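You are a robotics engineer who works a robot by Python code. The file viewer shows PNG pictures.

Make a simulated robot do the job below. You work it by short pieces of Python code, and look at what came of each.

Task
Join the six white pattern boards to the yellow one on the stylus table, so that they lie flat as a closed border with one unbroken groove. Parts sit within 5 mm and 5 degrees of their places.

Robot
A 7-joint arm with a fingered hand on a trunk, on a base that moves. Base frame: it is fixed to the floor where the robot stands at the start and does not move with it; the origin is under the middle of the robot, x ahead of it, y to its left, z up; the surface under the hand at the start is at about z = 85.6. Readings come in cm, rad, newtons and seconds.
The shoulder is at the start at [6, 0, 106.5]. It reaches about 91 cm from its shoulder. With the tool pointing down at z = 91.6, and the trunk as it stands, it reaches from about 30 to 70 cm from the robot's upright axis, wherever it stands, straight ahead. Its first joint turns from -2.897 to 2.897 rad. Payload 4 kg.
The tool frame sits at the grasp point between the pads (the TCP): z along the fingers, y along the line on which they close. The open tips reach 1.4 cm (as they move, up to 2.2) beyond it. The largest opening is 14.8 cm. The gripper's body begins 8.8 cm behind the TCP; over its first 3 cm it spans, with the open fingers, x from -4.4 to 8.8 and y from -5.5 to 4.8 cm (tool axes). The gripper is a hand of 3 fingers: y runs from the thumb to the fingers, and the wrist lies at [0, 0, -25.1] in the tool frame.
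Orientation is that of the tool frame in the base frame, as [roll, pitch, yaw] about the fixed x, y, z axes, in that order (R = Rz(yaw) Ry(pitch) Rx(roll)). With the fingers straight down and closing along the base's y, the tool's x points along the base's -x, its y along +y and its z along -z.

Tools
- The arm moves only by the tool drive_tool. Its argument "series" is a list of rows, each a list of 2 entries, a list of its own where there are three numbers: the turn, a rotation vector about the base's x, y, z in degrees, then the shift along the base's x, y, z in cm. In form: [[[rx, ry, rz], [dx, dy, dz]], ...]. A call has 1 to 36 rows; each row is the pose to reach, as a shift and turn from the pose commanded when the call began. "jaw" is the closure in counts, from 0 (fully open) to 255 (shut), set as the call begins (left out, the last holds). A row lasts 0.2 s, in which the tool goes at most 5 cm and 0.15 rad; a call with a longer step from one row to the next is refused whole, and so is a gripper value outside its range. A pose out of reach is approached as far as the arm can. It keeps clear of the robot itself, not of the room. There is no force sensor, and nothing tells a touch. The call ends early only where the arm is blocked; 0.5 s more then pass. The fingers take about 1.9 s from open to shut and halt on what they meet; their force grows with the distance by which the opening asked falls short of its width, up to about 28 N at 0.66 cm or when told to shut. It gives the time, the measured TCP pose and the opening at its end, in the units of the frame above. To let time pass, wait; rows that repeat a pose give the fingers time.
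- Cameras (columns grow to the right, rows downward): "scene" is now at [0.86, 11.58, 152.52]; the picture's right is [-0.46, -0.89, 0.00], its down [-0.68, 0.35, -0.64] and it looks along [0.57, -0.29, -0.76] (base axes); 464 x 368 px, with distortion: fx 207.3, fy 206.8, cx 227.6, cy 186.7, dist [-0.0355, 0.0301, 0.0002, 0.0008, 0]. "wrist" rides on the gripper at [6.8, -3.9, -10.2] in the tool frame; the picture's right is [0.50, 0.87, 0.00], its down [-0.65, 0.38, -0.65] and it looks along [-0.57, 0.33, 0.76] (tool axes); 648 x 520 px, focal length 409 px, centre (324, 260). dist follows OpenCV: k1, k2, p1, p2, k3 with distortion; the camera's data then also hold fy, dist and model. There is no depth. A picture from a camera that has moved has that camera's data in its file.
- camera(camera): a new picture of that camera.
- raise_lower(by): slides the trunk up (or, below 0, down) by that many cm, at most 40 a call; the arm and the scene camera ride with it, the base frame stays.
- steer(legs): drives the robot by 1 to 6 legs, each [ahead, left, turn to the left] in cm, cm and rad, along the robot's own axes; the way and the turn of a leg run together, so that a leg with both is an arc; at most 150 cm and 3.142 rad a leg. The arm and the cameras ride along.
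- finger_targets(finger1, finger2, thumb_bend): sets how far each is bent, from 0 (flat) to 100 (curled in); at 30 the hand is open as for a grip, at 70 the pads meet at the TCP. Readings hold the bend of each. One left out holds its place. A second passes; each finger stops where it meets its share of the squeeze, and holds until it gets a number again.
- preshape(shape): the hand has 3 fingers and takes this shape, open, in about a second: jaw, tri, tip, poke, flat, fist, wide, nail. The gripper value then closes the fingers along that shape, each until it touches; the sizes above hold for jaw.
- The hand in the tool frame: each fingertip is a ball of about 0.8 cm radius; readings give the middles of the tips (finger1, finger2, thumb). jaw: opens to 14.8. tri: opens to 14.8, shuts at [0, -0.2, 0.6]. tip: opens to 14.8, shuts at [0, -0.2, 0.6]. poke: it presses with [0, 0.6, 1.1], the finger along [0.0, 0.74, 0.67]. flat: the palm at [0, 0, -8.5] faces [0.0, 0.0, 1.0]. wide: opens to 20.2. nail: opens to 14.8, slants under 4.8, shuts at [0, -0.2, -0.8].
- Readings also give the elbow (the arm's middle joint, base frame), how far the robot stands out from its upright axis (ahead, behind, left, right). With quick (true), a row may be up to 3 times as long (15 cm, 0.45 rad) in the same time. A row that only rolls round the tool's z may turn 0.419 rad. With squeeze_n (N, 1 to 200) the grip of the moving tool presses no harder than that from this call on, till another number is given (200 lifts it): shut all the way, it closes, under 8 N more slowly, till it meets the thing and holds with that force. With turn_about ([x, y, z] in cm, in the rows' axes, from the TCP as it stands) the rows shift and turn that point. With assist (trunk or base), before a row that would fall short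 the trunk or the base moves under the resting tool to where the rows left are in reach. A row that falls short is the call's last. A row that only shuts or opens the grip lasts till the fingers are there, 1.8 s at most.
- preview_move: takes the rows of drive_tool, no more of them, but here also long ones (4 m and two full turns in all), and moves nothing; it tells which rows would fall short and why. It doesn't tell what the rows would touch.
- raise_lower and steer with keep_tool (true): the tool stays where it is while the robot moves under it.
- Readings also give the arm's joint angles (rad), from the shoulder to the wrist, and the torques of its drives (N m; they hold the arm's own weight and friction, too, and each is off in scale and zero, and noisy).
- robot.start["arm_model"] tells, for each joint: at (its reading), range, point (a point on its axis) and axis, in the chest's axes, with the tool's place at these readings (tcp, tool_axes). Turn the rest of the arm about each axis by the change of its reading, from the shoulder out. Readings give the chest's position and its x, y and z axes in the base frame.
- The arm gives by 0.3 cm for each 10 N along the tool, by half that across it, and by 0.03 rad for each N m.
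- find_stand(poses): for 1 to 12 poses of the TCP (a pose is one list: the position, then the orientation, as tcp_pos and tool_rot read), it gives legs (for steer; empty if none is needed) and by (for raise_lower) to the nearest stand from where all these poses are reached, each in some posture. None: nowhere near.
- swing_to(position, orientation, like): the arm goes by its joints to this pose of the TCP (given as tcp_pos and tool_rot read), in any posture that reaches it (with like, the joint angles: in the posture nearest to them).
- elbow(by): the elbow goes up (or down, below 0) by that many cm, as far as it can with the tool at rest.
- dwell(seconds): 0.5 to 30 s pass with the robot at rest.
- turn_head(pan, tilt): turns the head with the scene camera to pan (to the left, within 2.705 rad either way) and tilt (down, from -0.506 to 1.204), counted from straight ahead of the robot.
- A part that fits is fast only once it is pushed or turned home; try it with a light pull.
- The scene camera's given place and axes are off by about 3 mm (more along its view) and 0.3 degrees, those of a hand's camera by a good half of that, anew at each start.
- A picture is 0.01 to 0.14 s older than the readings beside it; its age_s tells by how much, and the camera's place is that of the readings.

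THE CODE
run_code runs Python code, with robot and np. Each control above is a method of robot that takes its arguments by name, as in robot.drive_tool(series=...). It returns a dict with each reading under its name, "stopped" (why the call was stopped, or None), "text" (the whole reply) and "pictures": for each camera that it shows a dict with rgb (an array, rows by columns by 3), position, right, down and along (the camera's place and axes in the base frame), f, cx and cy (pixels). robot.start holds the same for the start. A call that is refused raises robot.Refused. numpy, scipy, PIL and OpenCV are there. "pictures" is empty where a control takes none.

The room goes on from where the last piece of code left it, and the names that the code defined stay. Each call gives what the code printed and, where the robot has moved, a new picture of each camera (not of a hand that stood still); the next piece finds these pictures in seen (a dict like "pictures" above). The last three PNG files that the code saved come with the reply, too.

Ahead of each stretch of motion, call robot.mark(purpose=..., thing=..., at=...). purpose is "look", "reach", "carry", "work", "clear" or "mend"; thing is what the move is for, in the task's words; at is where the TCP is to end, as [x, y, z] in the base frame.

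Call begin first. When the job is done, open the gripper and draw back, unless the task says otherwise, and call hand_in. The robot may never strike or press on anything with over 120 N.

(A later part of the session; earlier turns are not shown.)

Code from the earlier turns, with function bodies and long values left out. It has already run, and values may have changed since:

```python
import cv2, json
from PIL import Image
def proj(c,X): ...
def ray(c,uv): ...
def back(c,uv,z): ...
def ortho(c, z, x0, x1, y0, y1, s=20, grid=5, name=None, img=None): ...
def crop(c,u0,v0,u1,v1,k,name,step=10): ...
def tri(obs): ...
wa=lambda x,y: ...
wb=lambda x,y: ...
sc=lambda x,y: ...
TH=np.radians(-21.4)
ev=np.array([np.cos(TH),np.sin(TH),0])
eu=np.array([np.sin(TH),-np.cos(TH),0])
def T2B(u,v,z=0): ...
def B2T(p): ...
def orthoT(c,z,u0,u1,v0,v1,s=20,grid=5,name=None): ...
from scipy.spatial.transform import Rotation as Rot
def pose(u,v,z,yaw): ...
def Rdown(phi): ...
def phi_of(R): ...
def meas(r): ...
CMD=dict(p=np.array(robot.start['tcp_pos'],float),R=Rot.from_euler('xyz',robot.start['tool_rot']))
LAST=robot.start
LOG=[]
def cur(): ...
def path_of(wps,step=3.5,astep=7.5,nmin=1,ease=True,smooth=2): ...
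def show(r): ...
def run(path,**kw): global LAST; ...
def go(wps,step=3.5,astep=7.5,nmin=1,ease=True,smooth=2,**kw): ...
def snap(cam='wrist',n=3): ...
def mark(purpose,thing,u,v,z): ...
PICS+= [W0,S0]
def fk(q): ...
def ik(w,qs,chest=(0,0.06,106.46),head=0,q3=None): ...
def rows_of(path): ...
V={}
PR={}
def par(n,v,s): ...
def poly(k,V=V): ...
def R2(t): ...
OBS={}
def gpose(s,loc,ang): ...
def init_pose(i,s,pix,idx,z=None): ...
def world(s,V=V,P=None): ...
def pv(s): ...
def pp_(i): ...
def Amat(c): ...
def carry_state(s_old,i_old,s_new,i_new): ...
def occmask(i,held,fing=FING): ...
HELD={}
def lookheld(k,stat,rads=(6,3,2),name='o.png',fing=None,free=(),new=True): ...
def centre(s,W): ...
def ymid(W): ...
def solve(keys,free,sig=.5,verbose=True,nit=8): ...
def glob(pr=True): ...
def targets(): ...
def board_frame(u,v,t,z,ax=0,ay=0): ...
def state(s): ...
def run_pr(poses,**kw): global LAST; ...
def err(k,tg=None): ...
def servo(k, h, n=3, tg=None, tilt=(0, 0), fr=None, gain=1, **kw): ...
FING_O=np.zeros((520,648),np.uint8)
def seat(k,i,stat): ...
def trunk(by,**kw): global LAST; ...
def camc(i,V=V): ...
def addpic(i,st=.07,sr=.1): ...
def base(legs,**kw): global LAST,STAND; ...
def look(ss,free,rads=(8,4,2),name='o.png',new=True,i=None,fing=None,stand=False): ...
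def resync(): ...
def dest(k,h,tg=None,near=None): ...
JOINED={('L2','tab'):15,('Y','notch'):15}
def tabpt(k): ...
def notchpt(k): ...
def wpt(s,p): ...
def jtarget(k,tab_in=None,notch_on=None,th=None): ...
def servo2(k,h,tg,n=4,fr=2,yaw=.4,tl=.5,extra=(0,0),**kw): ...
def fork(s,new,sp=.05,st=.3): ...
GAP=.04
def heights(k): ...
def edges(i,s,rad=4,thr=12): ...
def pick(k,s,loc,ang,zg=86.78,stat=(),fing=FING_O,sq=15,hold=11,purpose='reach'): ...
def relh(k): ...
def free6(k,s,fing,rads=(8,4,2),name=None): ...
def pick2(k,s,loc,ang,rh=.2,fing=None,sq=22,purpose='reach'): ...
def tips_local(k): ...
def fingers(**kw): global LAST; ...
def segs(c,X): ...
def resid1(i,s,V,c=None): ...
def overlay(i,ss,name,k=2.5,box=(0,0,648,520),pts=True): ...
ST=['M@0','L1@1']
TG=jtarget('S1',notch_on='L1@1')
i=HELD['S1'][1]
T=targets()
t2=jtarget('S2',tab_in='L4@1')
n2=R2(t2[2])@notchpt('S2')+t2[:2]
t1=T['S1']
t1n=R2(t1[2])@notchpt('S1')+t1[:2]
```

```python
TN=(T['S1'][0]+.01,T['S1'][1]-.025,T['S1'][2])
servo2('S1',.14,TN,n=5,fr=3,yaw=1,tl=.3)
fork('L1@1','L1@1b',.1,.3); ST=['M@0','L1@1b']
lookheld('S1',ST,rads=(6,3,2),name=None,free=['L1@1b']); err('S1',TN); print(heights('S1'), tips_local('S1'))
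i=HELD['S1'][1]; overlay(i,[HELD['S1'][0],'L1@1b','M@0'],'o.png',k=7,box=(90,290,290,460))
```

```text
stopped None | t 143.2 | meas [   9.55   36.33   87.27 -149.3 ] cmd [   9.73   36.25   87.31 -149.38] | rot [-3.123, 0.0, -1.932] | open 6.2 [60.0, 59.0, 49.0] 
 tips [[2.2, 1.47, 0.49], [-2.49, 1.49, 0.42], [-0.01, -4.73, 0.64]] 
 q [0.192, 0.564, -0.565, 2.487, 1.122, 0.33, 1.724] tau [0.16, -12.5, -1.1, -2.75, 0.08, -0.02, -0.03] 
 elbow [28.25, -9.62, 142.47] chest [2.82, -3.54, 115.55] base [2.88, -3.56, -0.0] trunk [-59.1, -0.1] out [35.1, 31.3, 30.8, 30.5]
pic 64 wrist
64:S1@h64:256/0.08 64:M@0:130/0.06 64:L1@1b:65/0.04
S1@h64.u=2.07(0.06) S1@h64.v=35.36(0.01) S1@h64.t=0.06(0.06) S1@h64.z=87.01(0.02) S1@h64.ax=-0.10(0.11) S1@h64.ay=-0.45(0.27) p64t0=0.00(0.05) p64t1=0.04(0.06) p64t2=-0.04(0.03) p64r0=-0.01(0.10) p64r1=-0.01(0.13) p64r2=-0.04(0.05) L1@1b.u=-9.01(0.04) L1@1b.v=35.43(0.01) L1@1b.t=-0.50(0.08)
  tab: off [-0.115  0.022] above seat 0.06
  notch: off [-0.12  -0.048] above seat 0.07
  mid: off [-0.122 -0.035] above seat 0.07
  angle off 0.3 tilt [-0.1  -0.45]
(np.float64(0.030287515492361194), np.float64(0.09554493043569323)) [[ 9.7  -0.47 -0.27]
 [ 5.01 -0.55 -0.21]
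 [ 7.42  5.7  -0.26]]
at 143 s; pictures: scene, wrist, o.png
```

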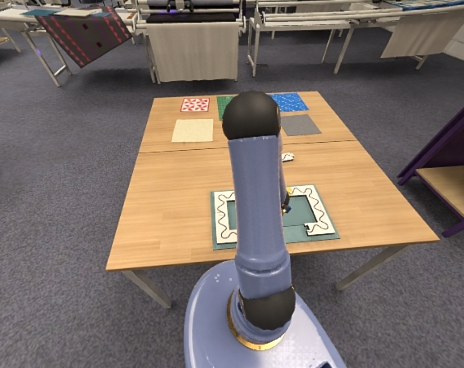

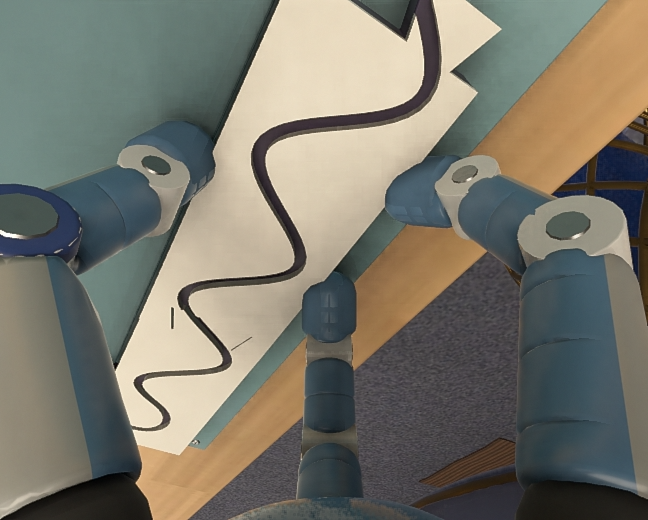

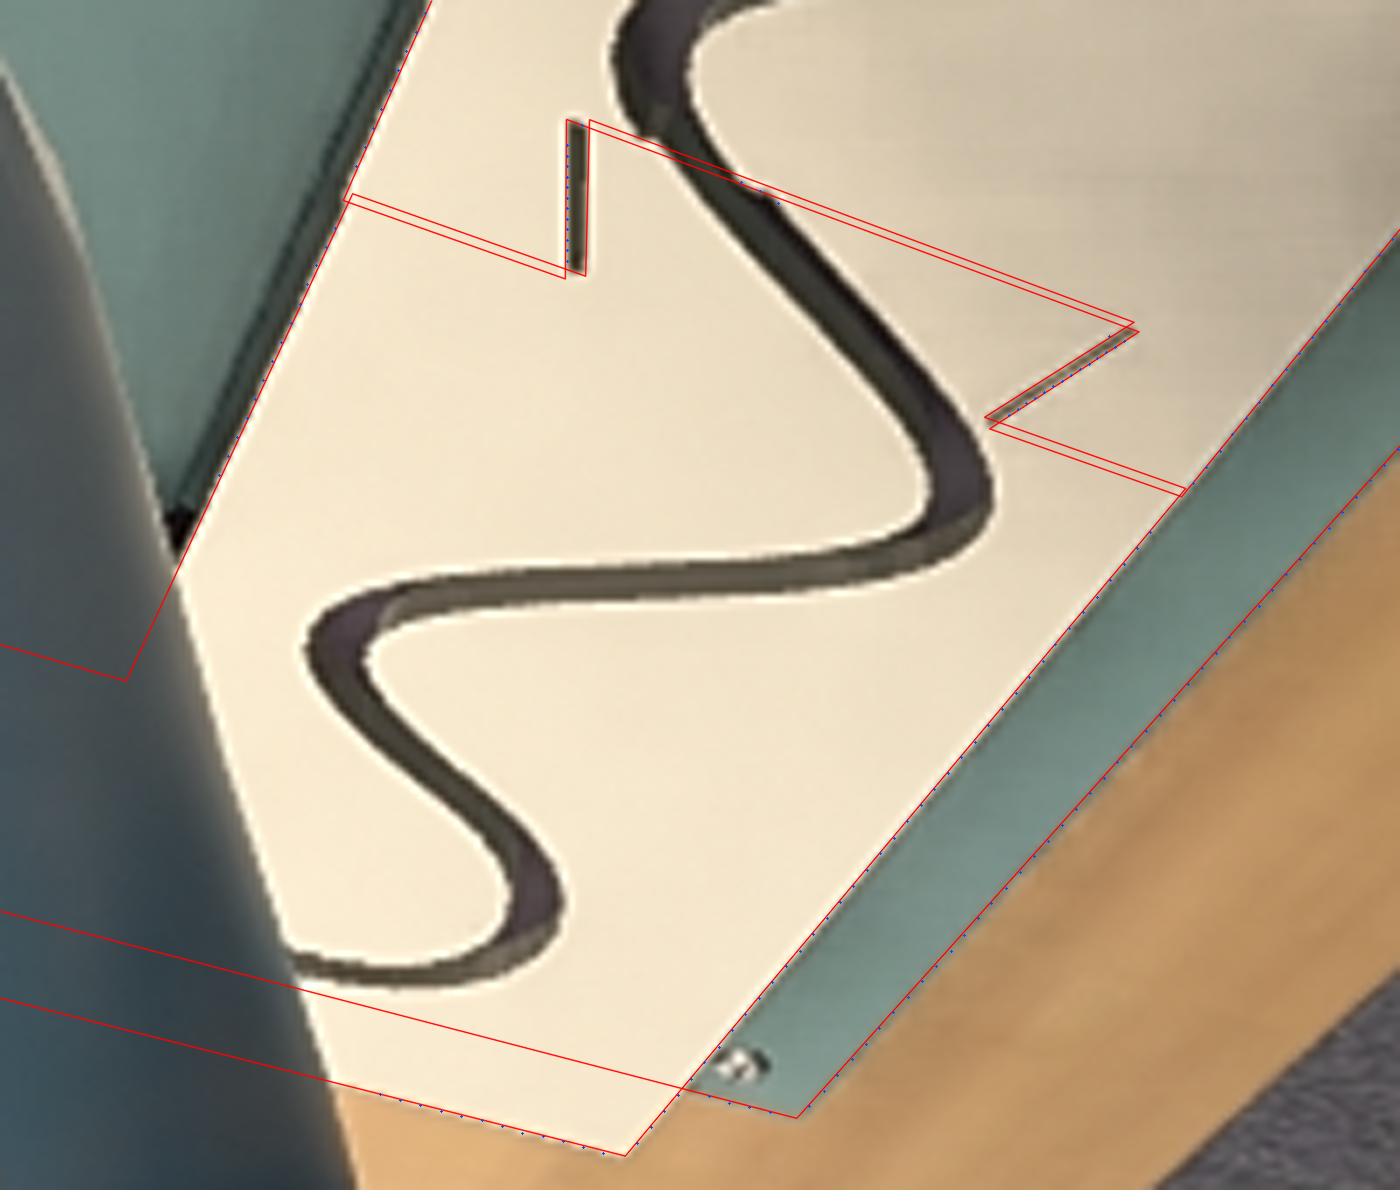

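```python
sd=glob(False); s=HELD['S1'][0]
print([round(x,3) for x in state(s)],[round(sd[s+'.'+n],3) for n in 'uvt'],[round(V['L1@1b.'+n],3) for n in 'uvt'])
err('S1',TN)
t2=jtarget('S2',tab_in='L4@1'); n2=R2(t2[2])@notchpt('S2')+t2[:2]; print('S2 notch',n2,'S1 tab+GAP',wpt(s,tabpt('S1')+[GAP,0]))
print('joint L1-S1',wpt(s,notchpt('S1'))-wpt('L1@1b',tabpt('L1')))
print('joint L3-L1',wpt('L1@1b',notchpt('L1'))-wpt('L3@1d',tabpt('L3')))
print('joint Y-L3',wpt('L3@1d',notchpt('L3'))-wpt('Y@0',tabpt('Y')))
print('joint L2-Y',wpt('Y@0',notchpt('Y'))-wpt('L2@1c',tabpt('L2')))
print('joint L4-L2',wpt('L2@1c',notchpt('L2'))-wpt('L4@1',tabpt('L4')))
print([(i,np.round([V[f'p{i}t{j}'] for j in range(3)],2),np.round(PICS[i]['cmd'],2), np.round(state(f'S1@h{i}')[:4],2)) for i in range(60,65)])
```

```text
[2.074, 35.365, 0.052, 87.007, -0.092, -0.433] [np.float64(0.06), np.float64(0.024), np.float64(0.07)] [-9.001, 35.433, -0.504]
  tab: off [-0.112  0.024] above seat 0.06
  notch: off [-0.117 -0.045] above seat 0.07
  mid: off [-0.119 -0.032] above seat 0.07
  angle off 0.3 tilt [-0.09 -0.43]
S2 notch [15.43203012 37.08108106] S1 tab+GAP [15.33664571 36.9708662 ]
joint L1-S1 [0.01259137 0.02906065]
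joint L3-L1 [ 0.00921706 -0.1030574 ]
joint Y-L3 [-0.02509687 -0.07620586]
joint L2-Y [-0.00334115 -0.00603226]
joint L4-L2 [0.00900647 0.07022935]
[(60, array([0.03, 0.05, 0.08]), array([   9.55,   36.3 ,   89.68, -150.54]), array([ 1.93, 35.46, -1.01, 89.35])), (61, array([ 0.08, -0.12,  0.  ]), array([   9.66,   36.23,   88.97, -149.77]), array([ 2.03, 35.42, -0.47, 88.68])), (62, array([-0.04, -0.04, -0.04]), array([   9.66,   36.12,   88.77, -149.61]), array([ 2.06, 35.29, -0.42, 88.52])), (63, array([-0.03,  0.01,  0.07]), array([   9.65,   36.12,   88.04, -149.61]), array([ 2.08, 35.31, -0.49, 87.79])), (64, array([ 0.02,  0.03, -0.04]), array([   9.73,   36.25,   87.31, -149.38]), array([2.070e+00, 3.537e+01, 5.000e-02, 8.701e+01]))]
at 143 s; pictures: none, as the robot has not moved
```

```python
servo2('S1',.05,(TN[0],TN[1]+.03,TN[2]),n=2,fr=1,yaw=.3,tl=0)
fork('L1@1b','L1@1c',.06,.2); ST=['M@0','L1@1c']
lookheld('S1',ST,rads=(6,3,2),name=None,free=['L1@1c']); err('S1',TN); print(heights('S1'), tips_local('S1'))
s,i=HELD['S1']; print('joint L1-S1',wpt(s,notchpt('S1'))-wpt('L1@1c',tabpt('L1')),'S1 tab+GAP',wpt(s,tabpt('S1')+[GAP,0]))
overlay(i,[],'o.png',k=7,box=(90,290,290,460))
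```

```text
stopped None | t 143.9 | meas [   9.75   36.31   87.4  -149.18] cmd [   9.84   36.31   87.3  -149.47] | rot [-3.125, 0.0, -1.93] | open 6.2 [60.0, 59.0, 49.0] 
 tips [[2.2, 1.47, 0.49], [-2.49, 1.49, 0.42], [-0.01, -4.73, 0.64]] 
 q [0.194, 0.564, -0.567, 2.485, 1.121, 0.332, 1.723] tau [0.0, -12.71, -1.26, -2.54, 0.05, -0.02, 0.01] 
 elbow [28.65, -9.5, 142.42] chest [2.82, -3.54, 115.55] base [2.88, -3.56, -0.0] trunk [-59.1, -0.1] out [35.1, 31.3, 30.8, 30.5]
pic 65 wrist
65:S1@h65:283/0.10 65:M@0:132/0.06 65:L1@1c:64/0.05
S1@h65.u=2.14(0.05) S1@h65.v=35.35(0.01) S1@h65.t=0.16(0.06) S1@h65.z=86.97(0.02) S1@h65.ax=0.12(0.10) S1@h65.ay=-0.62(0.21) p65t0=-0.12(0.05) p65t1=-0.01(0.06) p65t2=0.00(0.03) p65r0=-0.05(0.10) p65r1=0.08(0.13) p65r2=0.09(0.05) L1@1c.u=-9.00(0.03) L1@1c.v=35.43(0.01) L1@1c.t=-0.46(0.08)
  tab: off [-0.051  0.038] above seat 0.07
  notch: off [-0.058 -0.055] above seat 0.03
  mid: off [-0.061 -0.038] above seat 0.03
  angle off 0.4 tilt [ 0.12 -0.62]
(np.float64(-0.0015925475264140232), np.float64(0.08164684211300255)) [[ 9.83 -0.5  -0.14]
 [ 5.14 -0.57 -0.06]
 [ 7.55  5.68 -0.11]]
joint L1-S1 [0.06836619 0.00792969] S1 tab+GAP [15.39803248 36.98418589]
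at 144 s; pictures: scene, wrist, o.png
```

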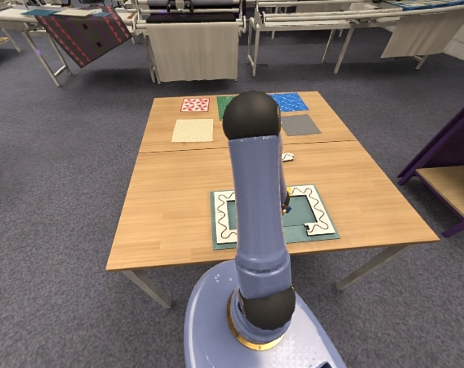

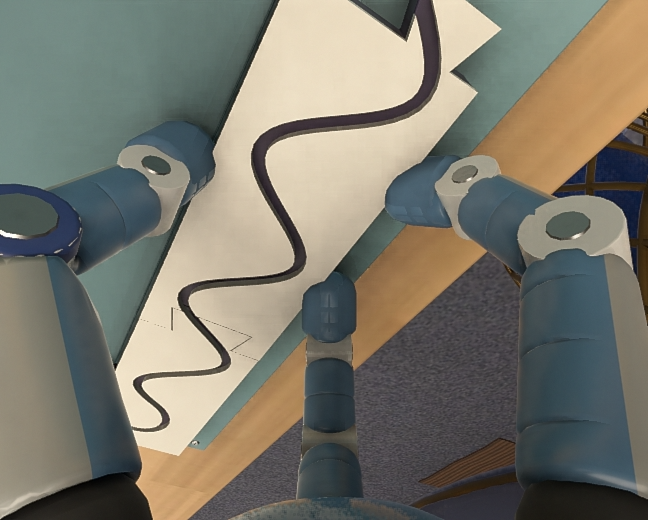

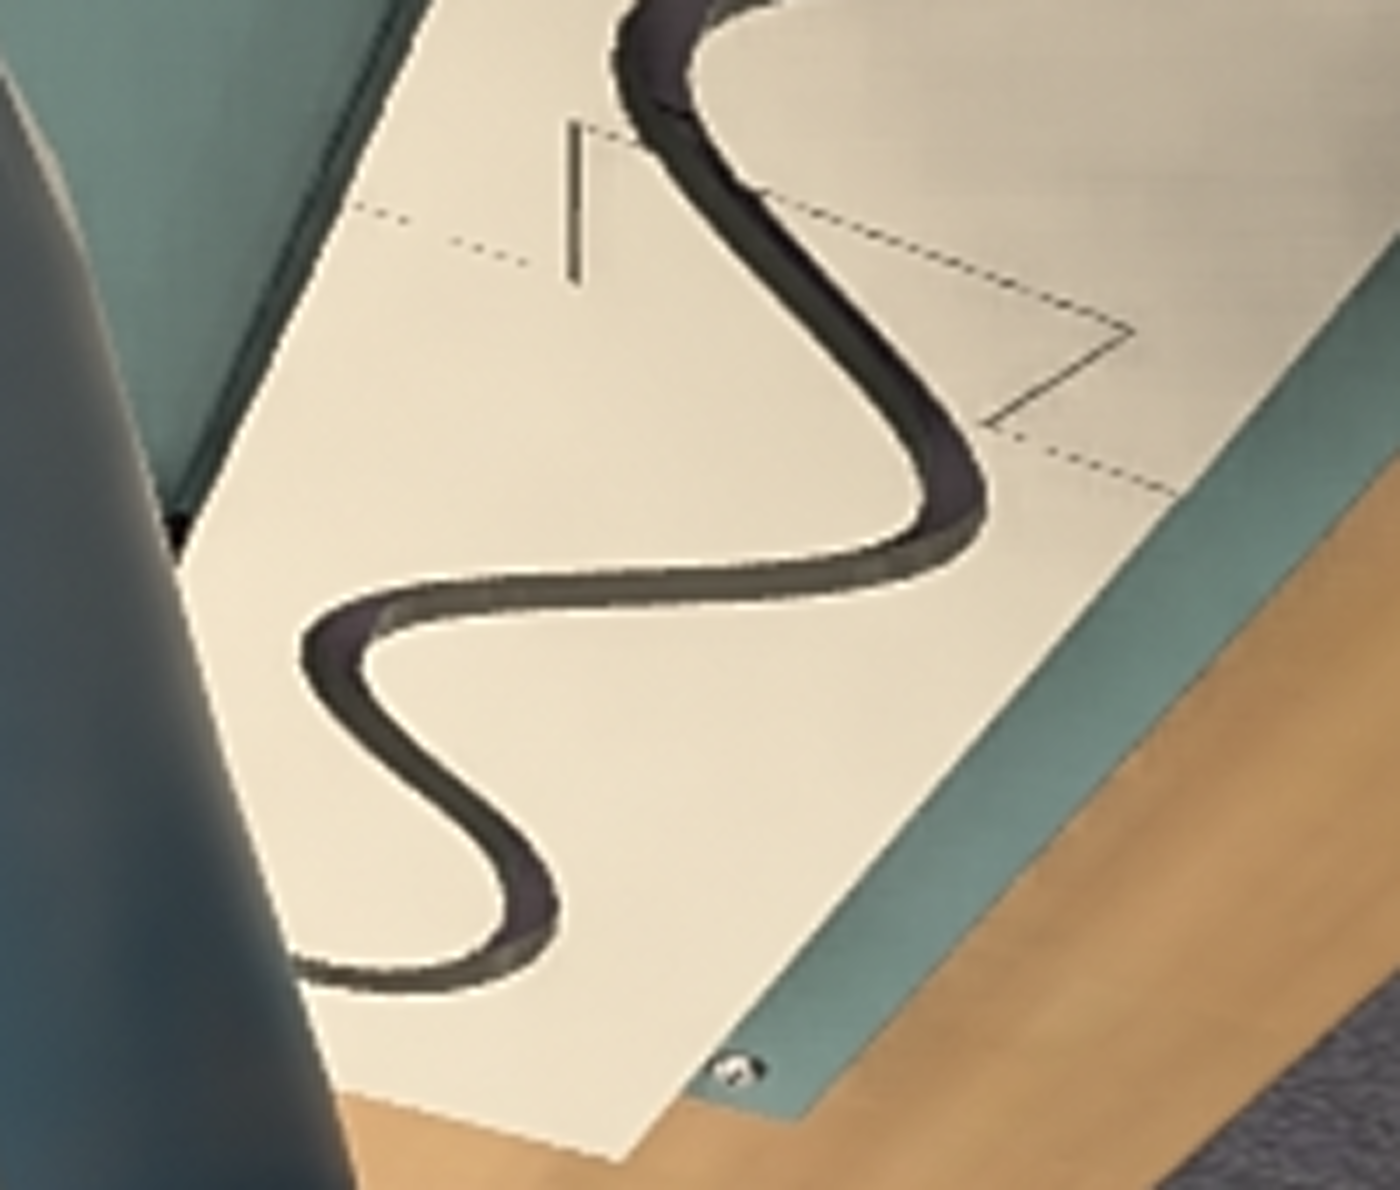

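```python
seenb=set()
for c,r in LOG:
    b=tuple(np.round(r['finger bends'],0)) if 'finger bends' in r else None
    if b is None:
        print([k for k in r]); break
    if b not in seenb: seenb.add(b)
```

```text
['stopped', 'text', 'clock', 'tcp_pos', 'tool_rot', 'opening', 'shape', 'bend', 'fingertips', 'joint angles', 'joint torques', 'elbow', "joints allow a turn about the tool's z of", 'trunk travel left (down, up)', 'robot x, y, heading', 'stands out', 'chest position', 'chest axes', 'head pan, tilt']
at 144 s; pictures: none, as the robot has not moved
```

```python
tab={}
for c,r in LOG:
    tab[(r['bend'][2],round(r['fingertips'][2][1],1))]=(r['bend'],r['opening'],[round(t[2],2) for t in r['fingertips']],[round(t[1],2) for t in r['fingertips']])
for k_ in sorted(tab): print(k_,tab[k_])
for j,(c,r) in enumerate(LOG):
    if c[1]>60: print(j,np.round(c,1),r['chest position'],r['joint angles'],r['opening'],r['bend'],r['clock'])
print(V['S2@0b.u'],V['S2@0b.v'],V['S2@0b.t'])
print(B2T(np.array(LAST['chest position'])), TH, eu, ev)
```

```text
(30.0, -8.2) ([30.0, 30.0, 30.0], 14.79, [0.58, 0.63, 0.63], [4.11, 4.09, -8.19])
(41.0, -6.4) ([40.0, 40.0, 41.0], 10.99, [0.56, 0.59, 0.62], [3.21, 3.27, -6.36])
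(42.0, -6.2) ([41.0, 41.0, 42.0], 10.35, [0.59, 0.66, 0.66], [3.08, 3.08, -6.25])
(44.0, -5.9) ([42.0, 42.0, 44.0], 9.94, [0.62, 0.62, 0.56], [2.99, 2.94, -5.86])
(44.0, -5.7) ([44.0, 44.0, 44.0], 9.6, [0.61, 0.63, 0.65], [2.83, 2.78, -5.7])
(44.0, -5.5) ([44.0, 45.0, 44.0], 9.49, [0.56, 0.44, 0.47], [2.78, 2.78, -5.53])
(45.0, -5.5) ([45.0, 45.0, 45.0], 9.19, [0.6, 0.64, 0.63], [2.72, 2.72, -5.52])
(45.0, -5.4) ([45.0, 45.0, 45.0], 9.23, [0.66, 0.57, 0.63], [2.74, 2.75, -5.44])
(45.0, -5.3) ([45.0, 45.0, 45.0], 9.23, [0.65, 0.65, 0.52], [2.72, 2.74, -5.35])
(46.0, -5.4) ([60.0, 51.0, 46.0], 6.79, [0.75, 0.55, 0.65], [1.39, 2.11, -5.37])
(46.0, -5.3) ([51.0, 52.0, 46.0], 6.84, [0.84, 0.57, 0.59], [2.33, 2.08, -5.28])
(46.0, -5.1) ([47.0, 45.0, 46.0], 8.79, [0.62, 0.54, 0.61], [2.57, 2.66, -5.13])
(47.0, -5.0) ([47.0, 46.0, 47.0], 8.58, [0.54, 0.53, 0.58], [2.66, 2.63, -5.02])
(49.0, -4.7) ([60.0, 59.0, 49.0], 6.2, [0.49, 0.42, 0.64], [1.47, 1.49, -4.73])
(49.0, -4.6) ([60.0, 59.0, 49.0], 6.13, [0.64, 0.43, 0.59], [1.64, 1.61, -4.58])
(50.0, -4.4) ([59.0, 59.0, 50.0], 6.2, [0.46, 0.46, 0.7], [1.92, 1.86, -4.36])
(51.0, -4.3) ([51.0, 51.0, 51.0], 7.16, [0.59, 0.64, 0.74], [2.21, 2.21, -4.35])
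(53.0, -3.9) ([53.0, 54.0, 53.0], 6.24, [0.59, 0.62, 0.5], [2.02, 1.89, -3.87])
(54.0, -3.8) ([54.0, 54.0, 54.0], 6.06, [0.52, 0.61, 0.65], [1.87, 1.89, -3.75])
(54.0, -3.7) ([55.0, 54.0, 54.0], 5.94, [0.55, 0.68, 0.47], [1.79, 1.88, -3.72])
(54.0, -3.6) ([55.0, 54.0, 54.0], 5.93, [0.48, 0.62, 0.55], [1.9, 1.88, -3.59])
(54.0, -3.5) ([54.0, 54.0, 54.0], 5.9, [0.55, 0.57, 0.53], [2.01, 1.94, -3.54])
(61.0, -2.4) ([63.0, 67.0, 61.0], 2.56, [0.66, 0.52, 0.65], [1.12, 0.66, -2.38])
15 [-39.4  76.5  94.   50. ] [18.93, 1.92, 115.36] [-0.496, 1.147, -0.855, 1.054, 0.812, 1.251, -0.246] 9.6 [44.0, 44.0, 44.0] 38.1
16 [-39.4  76.6  88.8  49.9] [18.95, 1.86, 115.65] [-0.48, 1.253, -0.838, 1.023, 0.869, 1.183, -0.253] 9.6 [44.0, 44.0, 44.0] 39.5
17 [-39.3  76.6  86.8  49.9] [18.96, 1.87, 115.65] [-0.464, 1.286, -0.82, 1.007, 0.874, 1.157, -0.251] 9.6 [44.0, 44.0, 44.0] 40.9
18 [-39.3  76.6  86.8  49.9] [18.96, 1.87, 115.64] [-0.464, 1.286, -0.82, 1.007, 0.874, 1.157, -0.253] 6.06 [54.0, 54.0, 54.0] 42.8
25 [-15.2  80.5  93.   48.6] [18.95, 1.87, 115.63] [0.356, 0.932, 0.105, 1.222, -0.096, 0.991, -0.19] 9.19 [45.0, 45.0, 45.0] 59.5
26 [-15.2  80.5  88.8  48.6] [18.97, 1.87, 115.63] [0.353, 1.011, 0.099, 1.211, -0.099, 0.925, -0.19] 9.19 [45.0, 45.0, 45.0] 60.8
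27 [-15.1  80.4  86.8  48.6] [18.97, 1.87, 115.63] [0.356, 1.04, 0.096, 1.22, -0.101, 0.885, -0.194] 9.19 [45.0, 45.0, 45.0] 61.9
28 [-15.1  80.4  86.8  48.6] [18.98, 1.87, 115.63] [0.356, 1.042, 0.096, 1.22, -0.101, 0.885, -0.194] 6.24 [53.0, 54.0, 53.0] 63.6
34 [ -4.8  61.3  97.  -24. ] [18.96, 1.87, 115.63] [0.291, 0.41, -0.269, 2.073, 0.173, 0.672, 0.644] 8.59 [47.0, 47.0, 46.0] 74.2
35 [26.3 81.3 94.  42. ] [9.57, -20.14, 115.56] [0.609, 1.014, 0.016, 1.018, -0.009, 1.11, -0.426] 10.99 [40.0, 40.0, 41.0] 79.2
36 [28.8 83.  88.8 41.5] [9.57, -20.14, 115.56] [0.641, 1.187, 0.014, 0.834, -0.005, 1.124, -0.452] 10.99 [40.0, 40.0, 41.0] 80.7
37 [28.7 83.3 86.8 41.5] [9.56, -20.14, 115.56] [0.635, 1.232, 0.014, 0.808, -0.005, 1.105, -0.449] 10.99 [40.0, 40.0, 41.0] 81.9
38 [28.7 83.3 86.8 41.5] [9.56, -20.14, 115.56] [0.635, 1.232, 0.014, 0.808, -0.005, 1.103, -0.449] 6.87 [52.0, 54.0, 49.0] 84.4
39 [30.2 76.3 93.5 37.5] [9.57, -20.15, 115.56] [0.686, 0.88, 0.0, 1.299, 0.009, 0.958, -0.447] 2.56 [63.0, 67.0, 61.0] 86.3
52 [-6.5 69.9 94.  35.1] [2.82, -3.59, 115.6] [0.229, 1.004, -0.072, 1.038, 0.072, 1.098, -0.021] 9.94 [42.0, 42.0, 44.0] 117.2
53 [-5.2 71.7 88.6 35.1] [2.83, -3.59, 115.6] [0.26, 1.155, -0.068, 0.908, 0.075, 1.077, -0.042] 9.94 [42.0, 42.0, 44.0] 118.6
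54 [-5.  71.7 86.5 35.1] [2.83, -3.59, 115.6] [0.264, 1.189, -0.066, 0.911, 0.075, 1.04, -0.047] 9.94 [42.0, 42.0, 44.0] 120.0
55 [-5.  71.7 86.5 35.1] [2.82, -3.58, 115.6] [0.264, 1.187, -0.065, 0.913, 0.077, 1.038, -0.047] 6.79 [60.0, 51.0, 46.0] 123.9
56 [-5.  71.7 86.6 35.1] [2.83, -3.59, 115.6] [0.264, 1.183, -0.065, 0.916, 0.077, 1.038, -0.047] 6.84 [51.0, 52.0, 46.0] 125.9
57 [-5.  71.7 86.7 35.1] [2.83, -3.54, 115.55] [0.264, 1.183, -0.066, 0.915, 0.075, 1.04, -0.045] 9.23 [45.0, 45.0, 45.0] 129.8
58 [-5.  71.7 86.7 35.1] [2.83, -3.54, 115.55] [0.264, 1.183, -0.066, 0.915, 0.075, 1.04, -0.045] 6.2 [59.0, 59.0, 50.0] 131.9
59 [-5.  71.7 89.8 35.1] [2.82, -3.54, 115.55] [0.262, 1.122, -0.068, 0.934, 0.073, 1.082, -0.045] 6.13 [60.0, 59.0, 49.0] 133.3
23.606549334212016 78.27751558621985 9.431186031013755
[2.26698506 3.91724122] -0.3735004599267865 [-0.36487678 -0.93105582  0.        ] [ 0.93105582 -0.36487678  0.        ]
at 144 s; pictures: none, as the robot has not moved
```

```python
mark('clear','white straight board',13,43,95)
run_pr([(CMD['p']+[0,0,.06],CMD['R'])],jaw=78)
fork('L1@1c','L1@1d',.05,.15); ST=['M@0','L1@1d']
JOINED[('S1','notch')]=len(PICS); JOINED[('L1','tab')]=len(PICS)
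lookheld('S1',ST,rads=(6,3,2),fing=FING_O,free=['L1@1d']); err('S1',TN); print(heights('S1'))
```

```text
stopped None | t 145.6 | meas [   9.74   36.22   87.41 -149.24] cmd [   9.84   36.31   87.36 -149.47] | rot [-3.122, -0.003, -1.931] | open 10.26 [43.0, 42.0, 42.0] 
 tips [[5.04, 2.88, 0.58], [-5.08, 2.89, 0.52], [0.06, -6.03, 0.57]] 
 q [0.194, 0.56, -0.567, 2.489, 1.121, 0.33, 1.723] tau [-0.11, -12.49, -1.29, -2.33, 0.03, 0.05, 0.0] 
 elbow [28.69, -9.55, 142.11] chest [2.82, -3.54, 115.55] base [2.88, -3.56, -0.0] trunk [-59.1, -0.1] out [35.4, 31.3, 30.8, 30.5]
pic 66 wrist
66:S1@h66:368/0.07 66:M@0:145/0.08 66:L1@1d:70/0.04
S1@h66.u=2.14(0.05) S1@h66.v=35.36(0.01) S1@h66.t=-0.14(0.06) S1@h66.z=86.92(0.02) S1@h66.ax=0.08(0.10) S1@h66.ay=-0.18(0.17) p66t0=0.06(0.05) p66t1=-0.00(0.06) p66t2=0.07(0.03) p66r0=0.09(0.10) p66r1=-0.06(0.13) p66r2=0.05(0.05) L1@1d.u=-8.99(0.03) L1@1d.v=35.44(0.01) L1@1d.t=-0.44(0.07)
  tab: off [-0.041 -0.027] above seat -0.0
  notch: off [-0.043 -0.052] above seat -0.03
  mid: off [-0.044 -0.048] above seat -0.02
  angle off 0.11 tilt [ 0.08 -0.18]
(np.float64(-0.03514158901138842), np.float64(-0.0005228371342269611))
at 146 s; pictures: scene, wrist, o.png
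```

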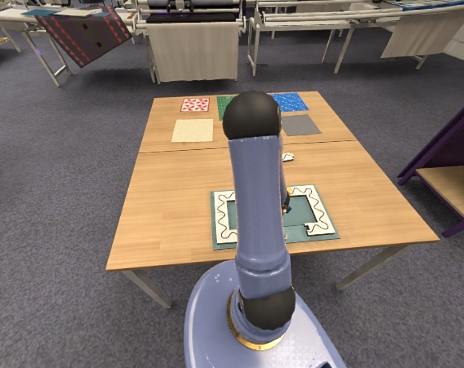

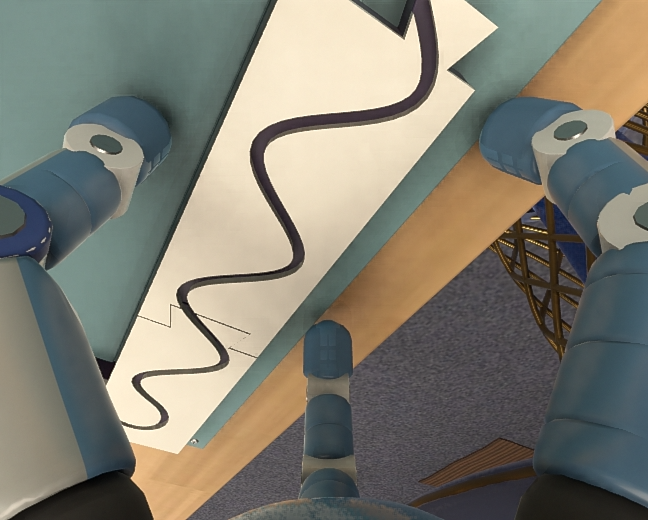

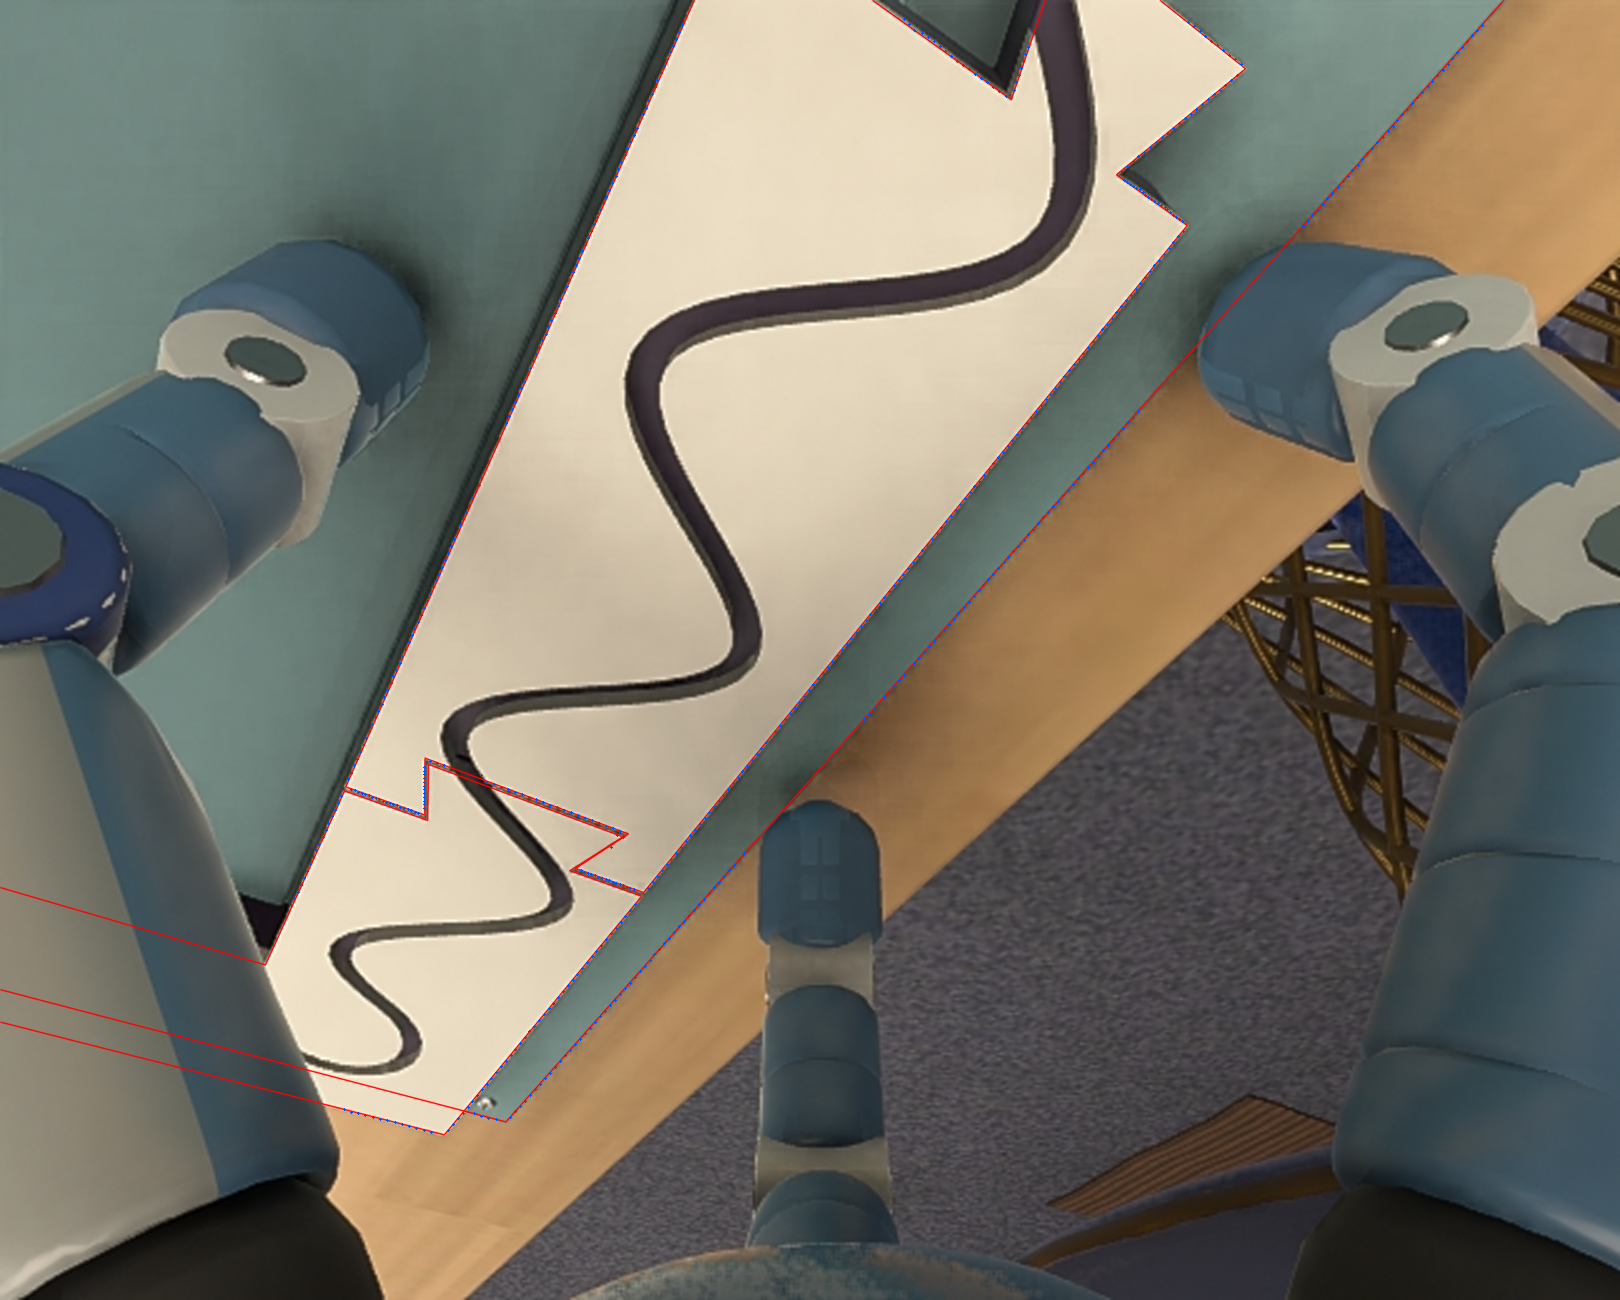

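```python
seat('S1',66,ST); sd=glob(False); print([round(V['S1@1.'+n],3) for n in 'uvt'])
def simcam(u,v,z,ph):
    c=PICS[66]; R0=Rot.from_euler('xyz',c['read']['tool_rot']); p0=np.array(c['read']['tcp_pos']); R=Rdown(ph); D=R*R0.inv(); d=dict(c)
    d['position']=T2B(u,v,z)+D.apply(c['position']-p0)
    for n in('right','down','along'): d[n]=D.apply(c[n])
    return d
ims=[]
for cand in [(14,42,95,-20),(13,43,95,-35),(15,45,96,-45),(17,44,97,-60)]:
    c=simcam(*cand); im=PICS[66]['rgb'].copy(); im[FING_O==0]=200
    for s in ['S1@1','L4@1','M@0','I@0','L1@1d']:
        UA,UB,_=segs(c,world(s))
        for A,B in zip(UA,UB):
            if A[0]>-9e3: cv2.line(im,tuple(A.astype(int).tolist()),tuple(B.astype(int).tolist()),(255,0,0),1)
    ims.append(im)
Image.fromarray(np.vstack([np.hstack(ims[:2]),np.hstack(ims[2:])])).save('o.png')
```

```text
[2.139, 35.36, -0.147]
at 146 s; pictures: o.png
```

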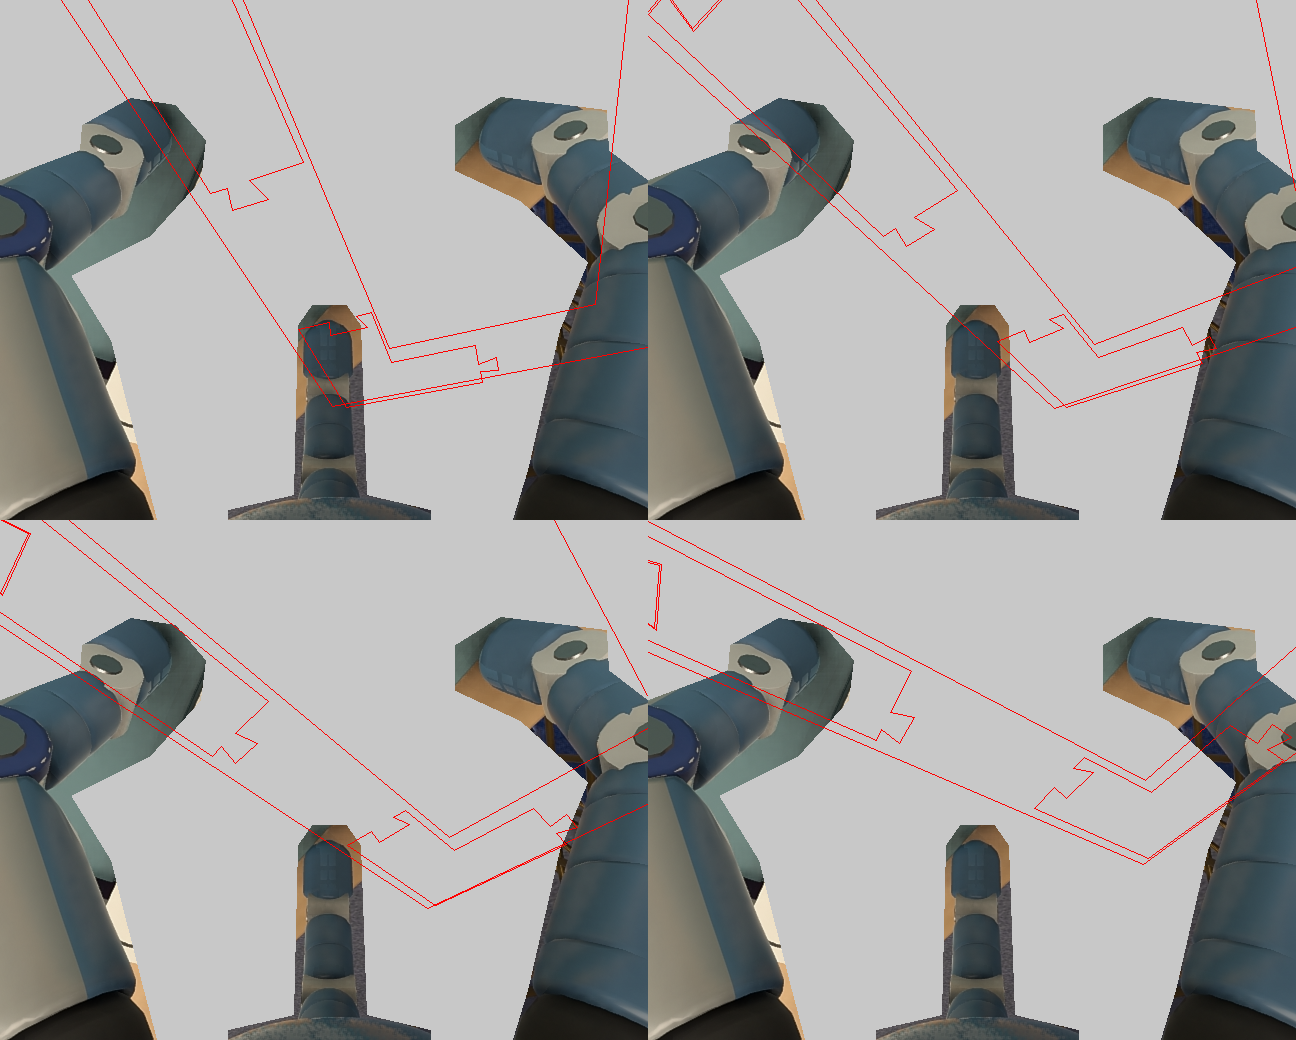

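```python
c=cur(); pth=path_of([(c[0],c[1],90.3,c[3]),(11.5,39,93.5,c[3]+35),(14.5,45,95,-58)],step=3,astep=7.8)
print(len(pth)); print(robot.preview_move(series=rows_of(pth))['text'][:300])
mark('clear','white straight board',14.5,45,95)
r=run(pth)
fork('L4@1','L4@1b',.1,.3)
i=look(['S1@1','L4@1','M@0','I@0'],[],rads=(8,4,2),fing=FING_O)
```

```text
15
every row is in reach
fingertips at the last pose, as now bent (base frame): [[40.5, -34.2, 94.5], [30.9, -30.9, 94.4], [38.6, -24.2, 94.4]]
stopped None | t 149.1 | meas [ 14.22  45.    94.99 -57.85] cmd [ 14.5  45.   95.  -58. ] | rot [3.137, -0.005, -0.336] | open 10.27 [43.0, 42.0, 42.0] 
 tips [[5.04, 2.88, 0.58], [-5.08, 2.89, 0.52], [0.06, -6.03, 0.57]] 
 q [0.298, 0.471, -0.529, 2.133, 0.394, 0.627, 0.805] tau [-0.17, -14.15, -1.44, -5.11, -0.04, 0.13, 0.07] 
 elbow [25.41, -10.56, 144.11] chest [2.81, -3.54, 115.55] base [2.88, -3.56, -0.0] trunk [-59.1, -0.1] out [44.5, 31.3, 30.8, 32.9]
pic 67 wrist
67:S1@1:152/0.11 67:L4@1:157/0.12 67:M@0:118/0.04 67:I@0:54/0.25
p67t0=0.03 p67t1=-0.12 p67t2=-0.02 p67r0=0.06 p67r1=0.07 p67r2=0.03
at 149 s; pictures: scene, wrist, o.png
```

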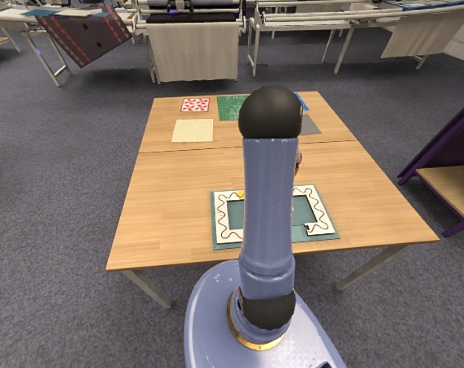

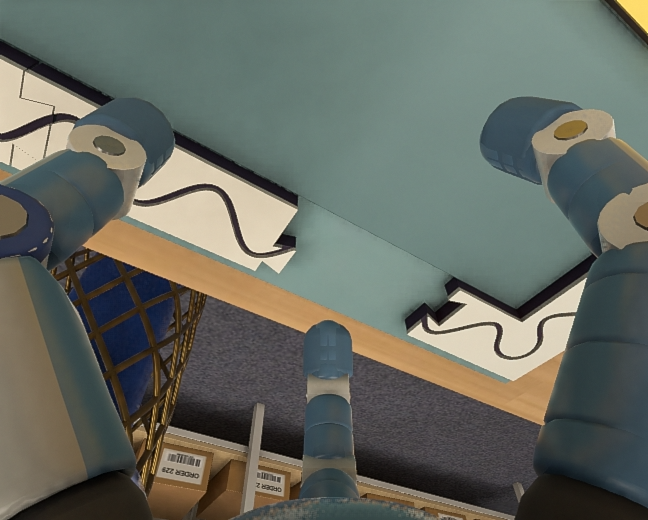

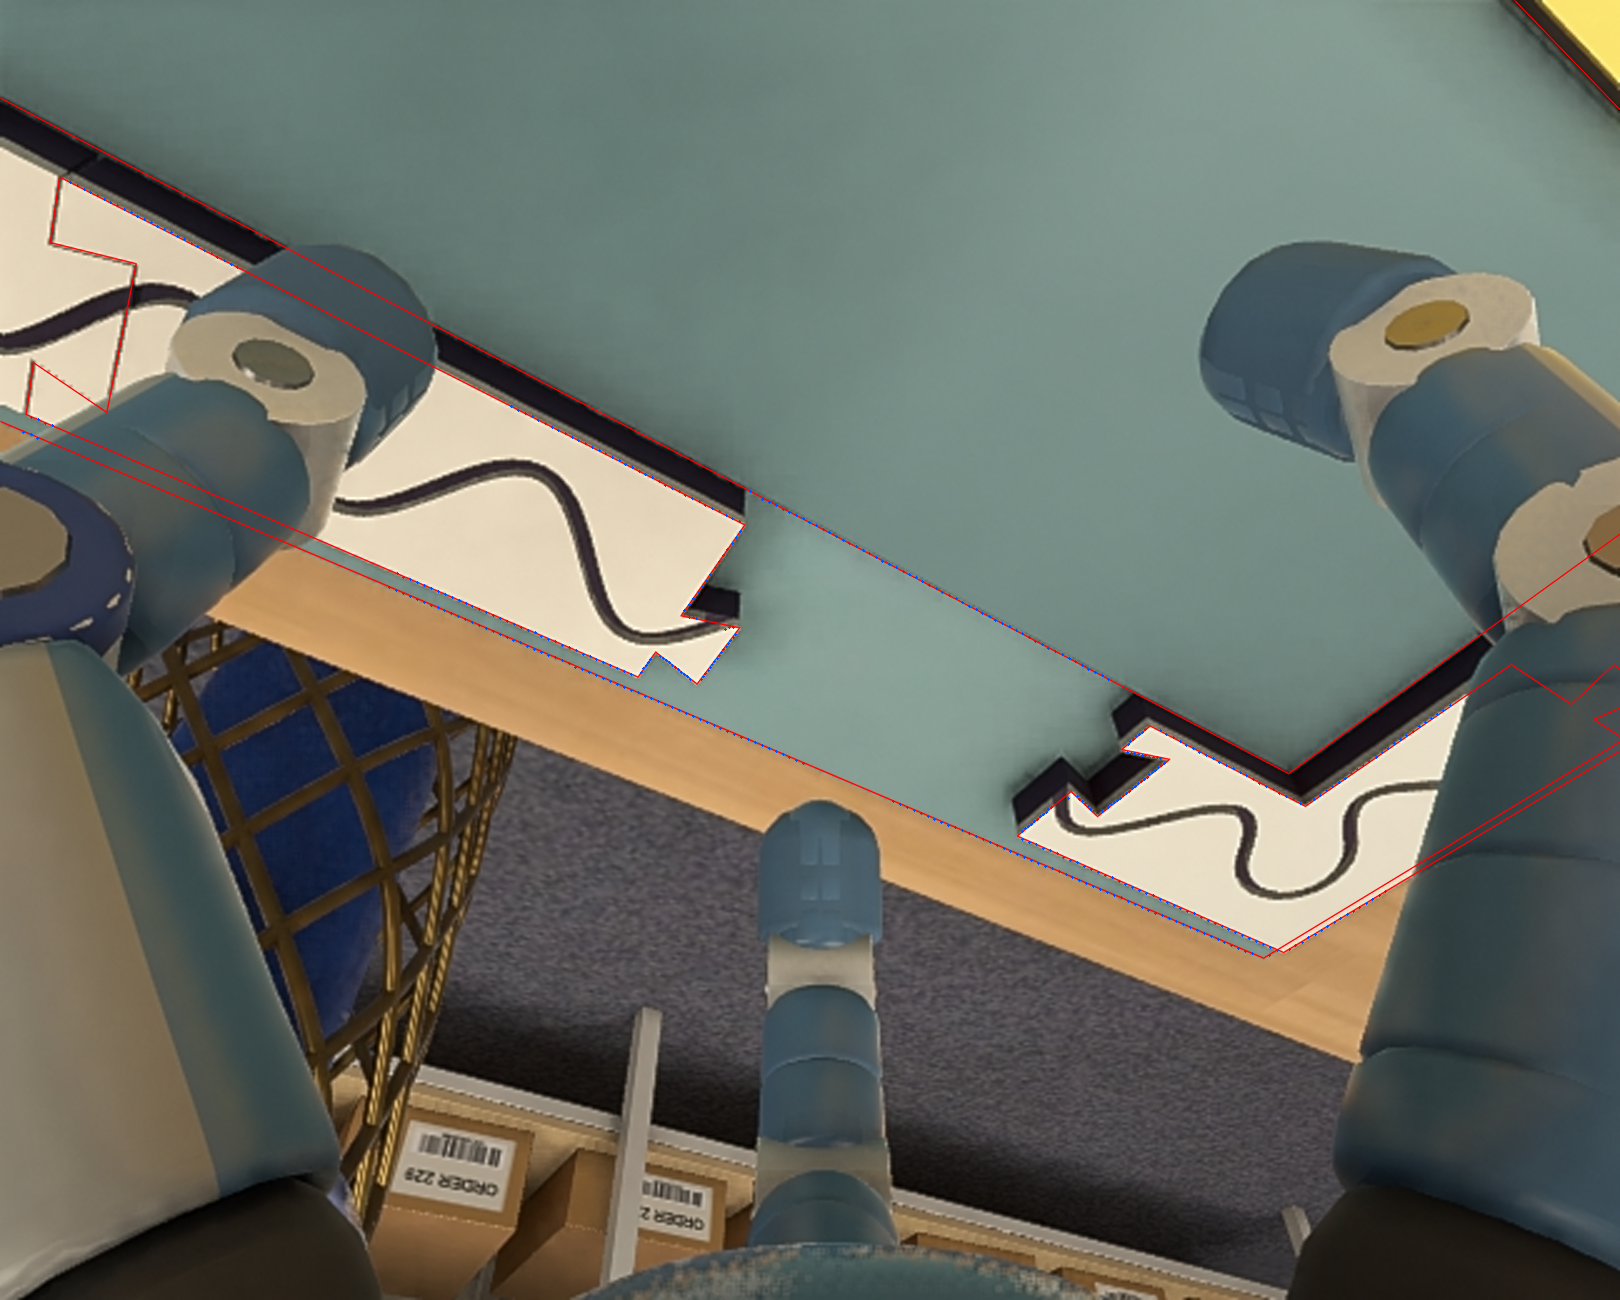

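```python
for n in pv('L4@1b'): V.pop(n); PR.pop(n)
sd=glob(False)
for s in ['S1@1','L4@1','L1@1d']: print(s,[round(V[s+'.'+n],3) for n in 'uvt'],[round(sd[s+'.'+n],3) for n in 'uvt'])
TG=jtarget('S2',tab_in='L4@1',notch_on='S1@1'); print(np.round(TG,3),np.round(targets()['S2'],3))
print('S2.a',V['S2.a'],sd['S2.a'],'S2@0b',[round(V['S2@0b.'+n],3) for n in 'uvt'])
for s in ['S1@1','L4@1']:
    o=OBS[(67,s)]; r=resid1(67,s,V); print(s,[(int(e),int((o[:,0]==e).sum()),round(float(np.median(r[o[:,0]==e])),2)) for e in np.unique(o[:,0])])
# how S1 was gripped (board frame): TCP and tips
h='S1@h63'; st=state(h); c=PICS[63]['cmd']; print('S1 grip loc',R2(-st[2])@(c[:2]-st[:2]),c[3]-st[2])
print(gpose('S2@0b',(5.9,3.7),30))
P=poly('S2'); print(P.round(2))
x=P[:,0];y=P[:,1];cr=x*np.roll(y,-1)-np.roll(x,-1)*y; print('centroid',((x+np.roll(x,-1))*cr).sum()/(3*cr.sum()),((y+np.roll(y,-1))*cr).sum()/(3*cr.sum()))
print([k for k in OBS if k[1].startswith('S2')])
```

```text
S1@1 [2.115, 35.357, -0.152] [np.float64(0.022), np.float64(0.018), np.float64(0.037)]
L4@1 [38.118, 35.322, 89.519] [np.float64(0.025), np.float64(0.026), np.float64(0.041)]
L1@1d [-9.012, 35.43, -0.426] [np.float64(0.024), np.float64(0.021), np.float64(0.064)]
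span mismatch 0.082
[15.43  35.323  0.45 ] [15.419 35.377 -0.261]
S2.a 11.61775818033239 0.012067436126622652 S2@0b [23.61, 78.271, 9.423]
S1@1 [(0, 39, -0.1), (1, 5, -0.16), (2, 11, -0.06), (3, 16, 0.02), (4, 6, -0.33), (5, 14, -0.04), (6, 61, -0.1)]
L4@1 [(0, 16, 0.0), (6, 23, 0.03), (7, 22, -0.15), (8, 7, -0.01), (9, 10, 0.29), (10, 22, -0.0), (11, 7, 0.02), (12, 12, -0.05), (13, 38, 0.01)]
S1 grip loc [7.56704868 0.88164494] -149.11473543721078
(np.float64(28.82446918614623), np.float64(82.8865902071642), 39.422673848080855)
[[ 0.    0.  ]
 [11.62  0.  ]
 [11.62  2.29]
 [12.93  1.9 ]
 [12.93  4.48]
 [11.62  4.08]
 [11.62  5.18]
 [ 0.    5.18]
 [ 0.    2.3 ]
 [ 1.33  2.7 ]
 [ 1.33  0.5 ]
 [ 0.    0.89]]
centroid 6.317979764196145 2.6593940923459654
[(38, 'S2@0'), (39, 'S2@0'), (40, 'S2@h40'), (41, 'S2@0b')]
at 149 s; pictures: none, as the robot has not moved
```

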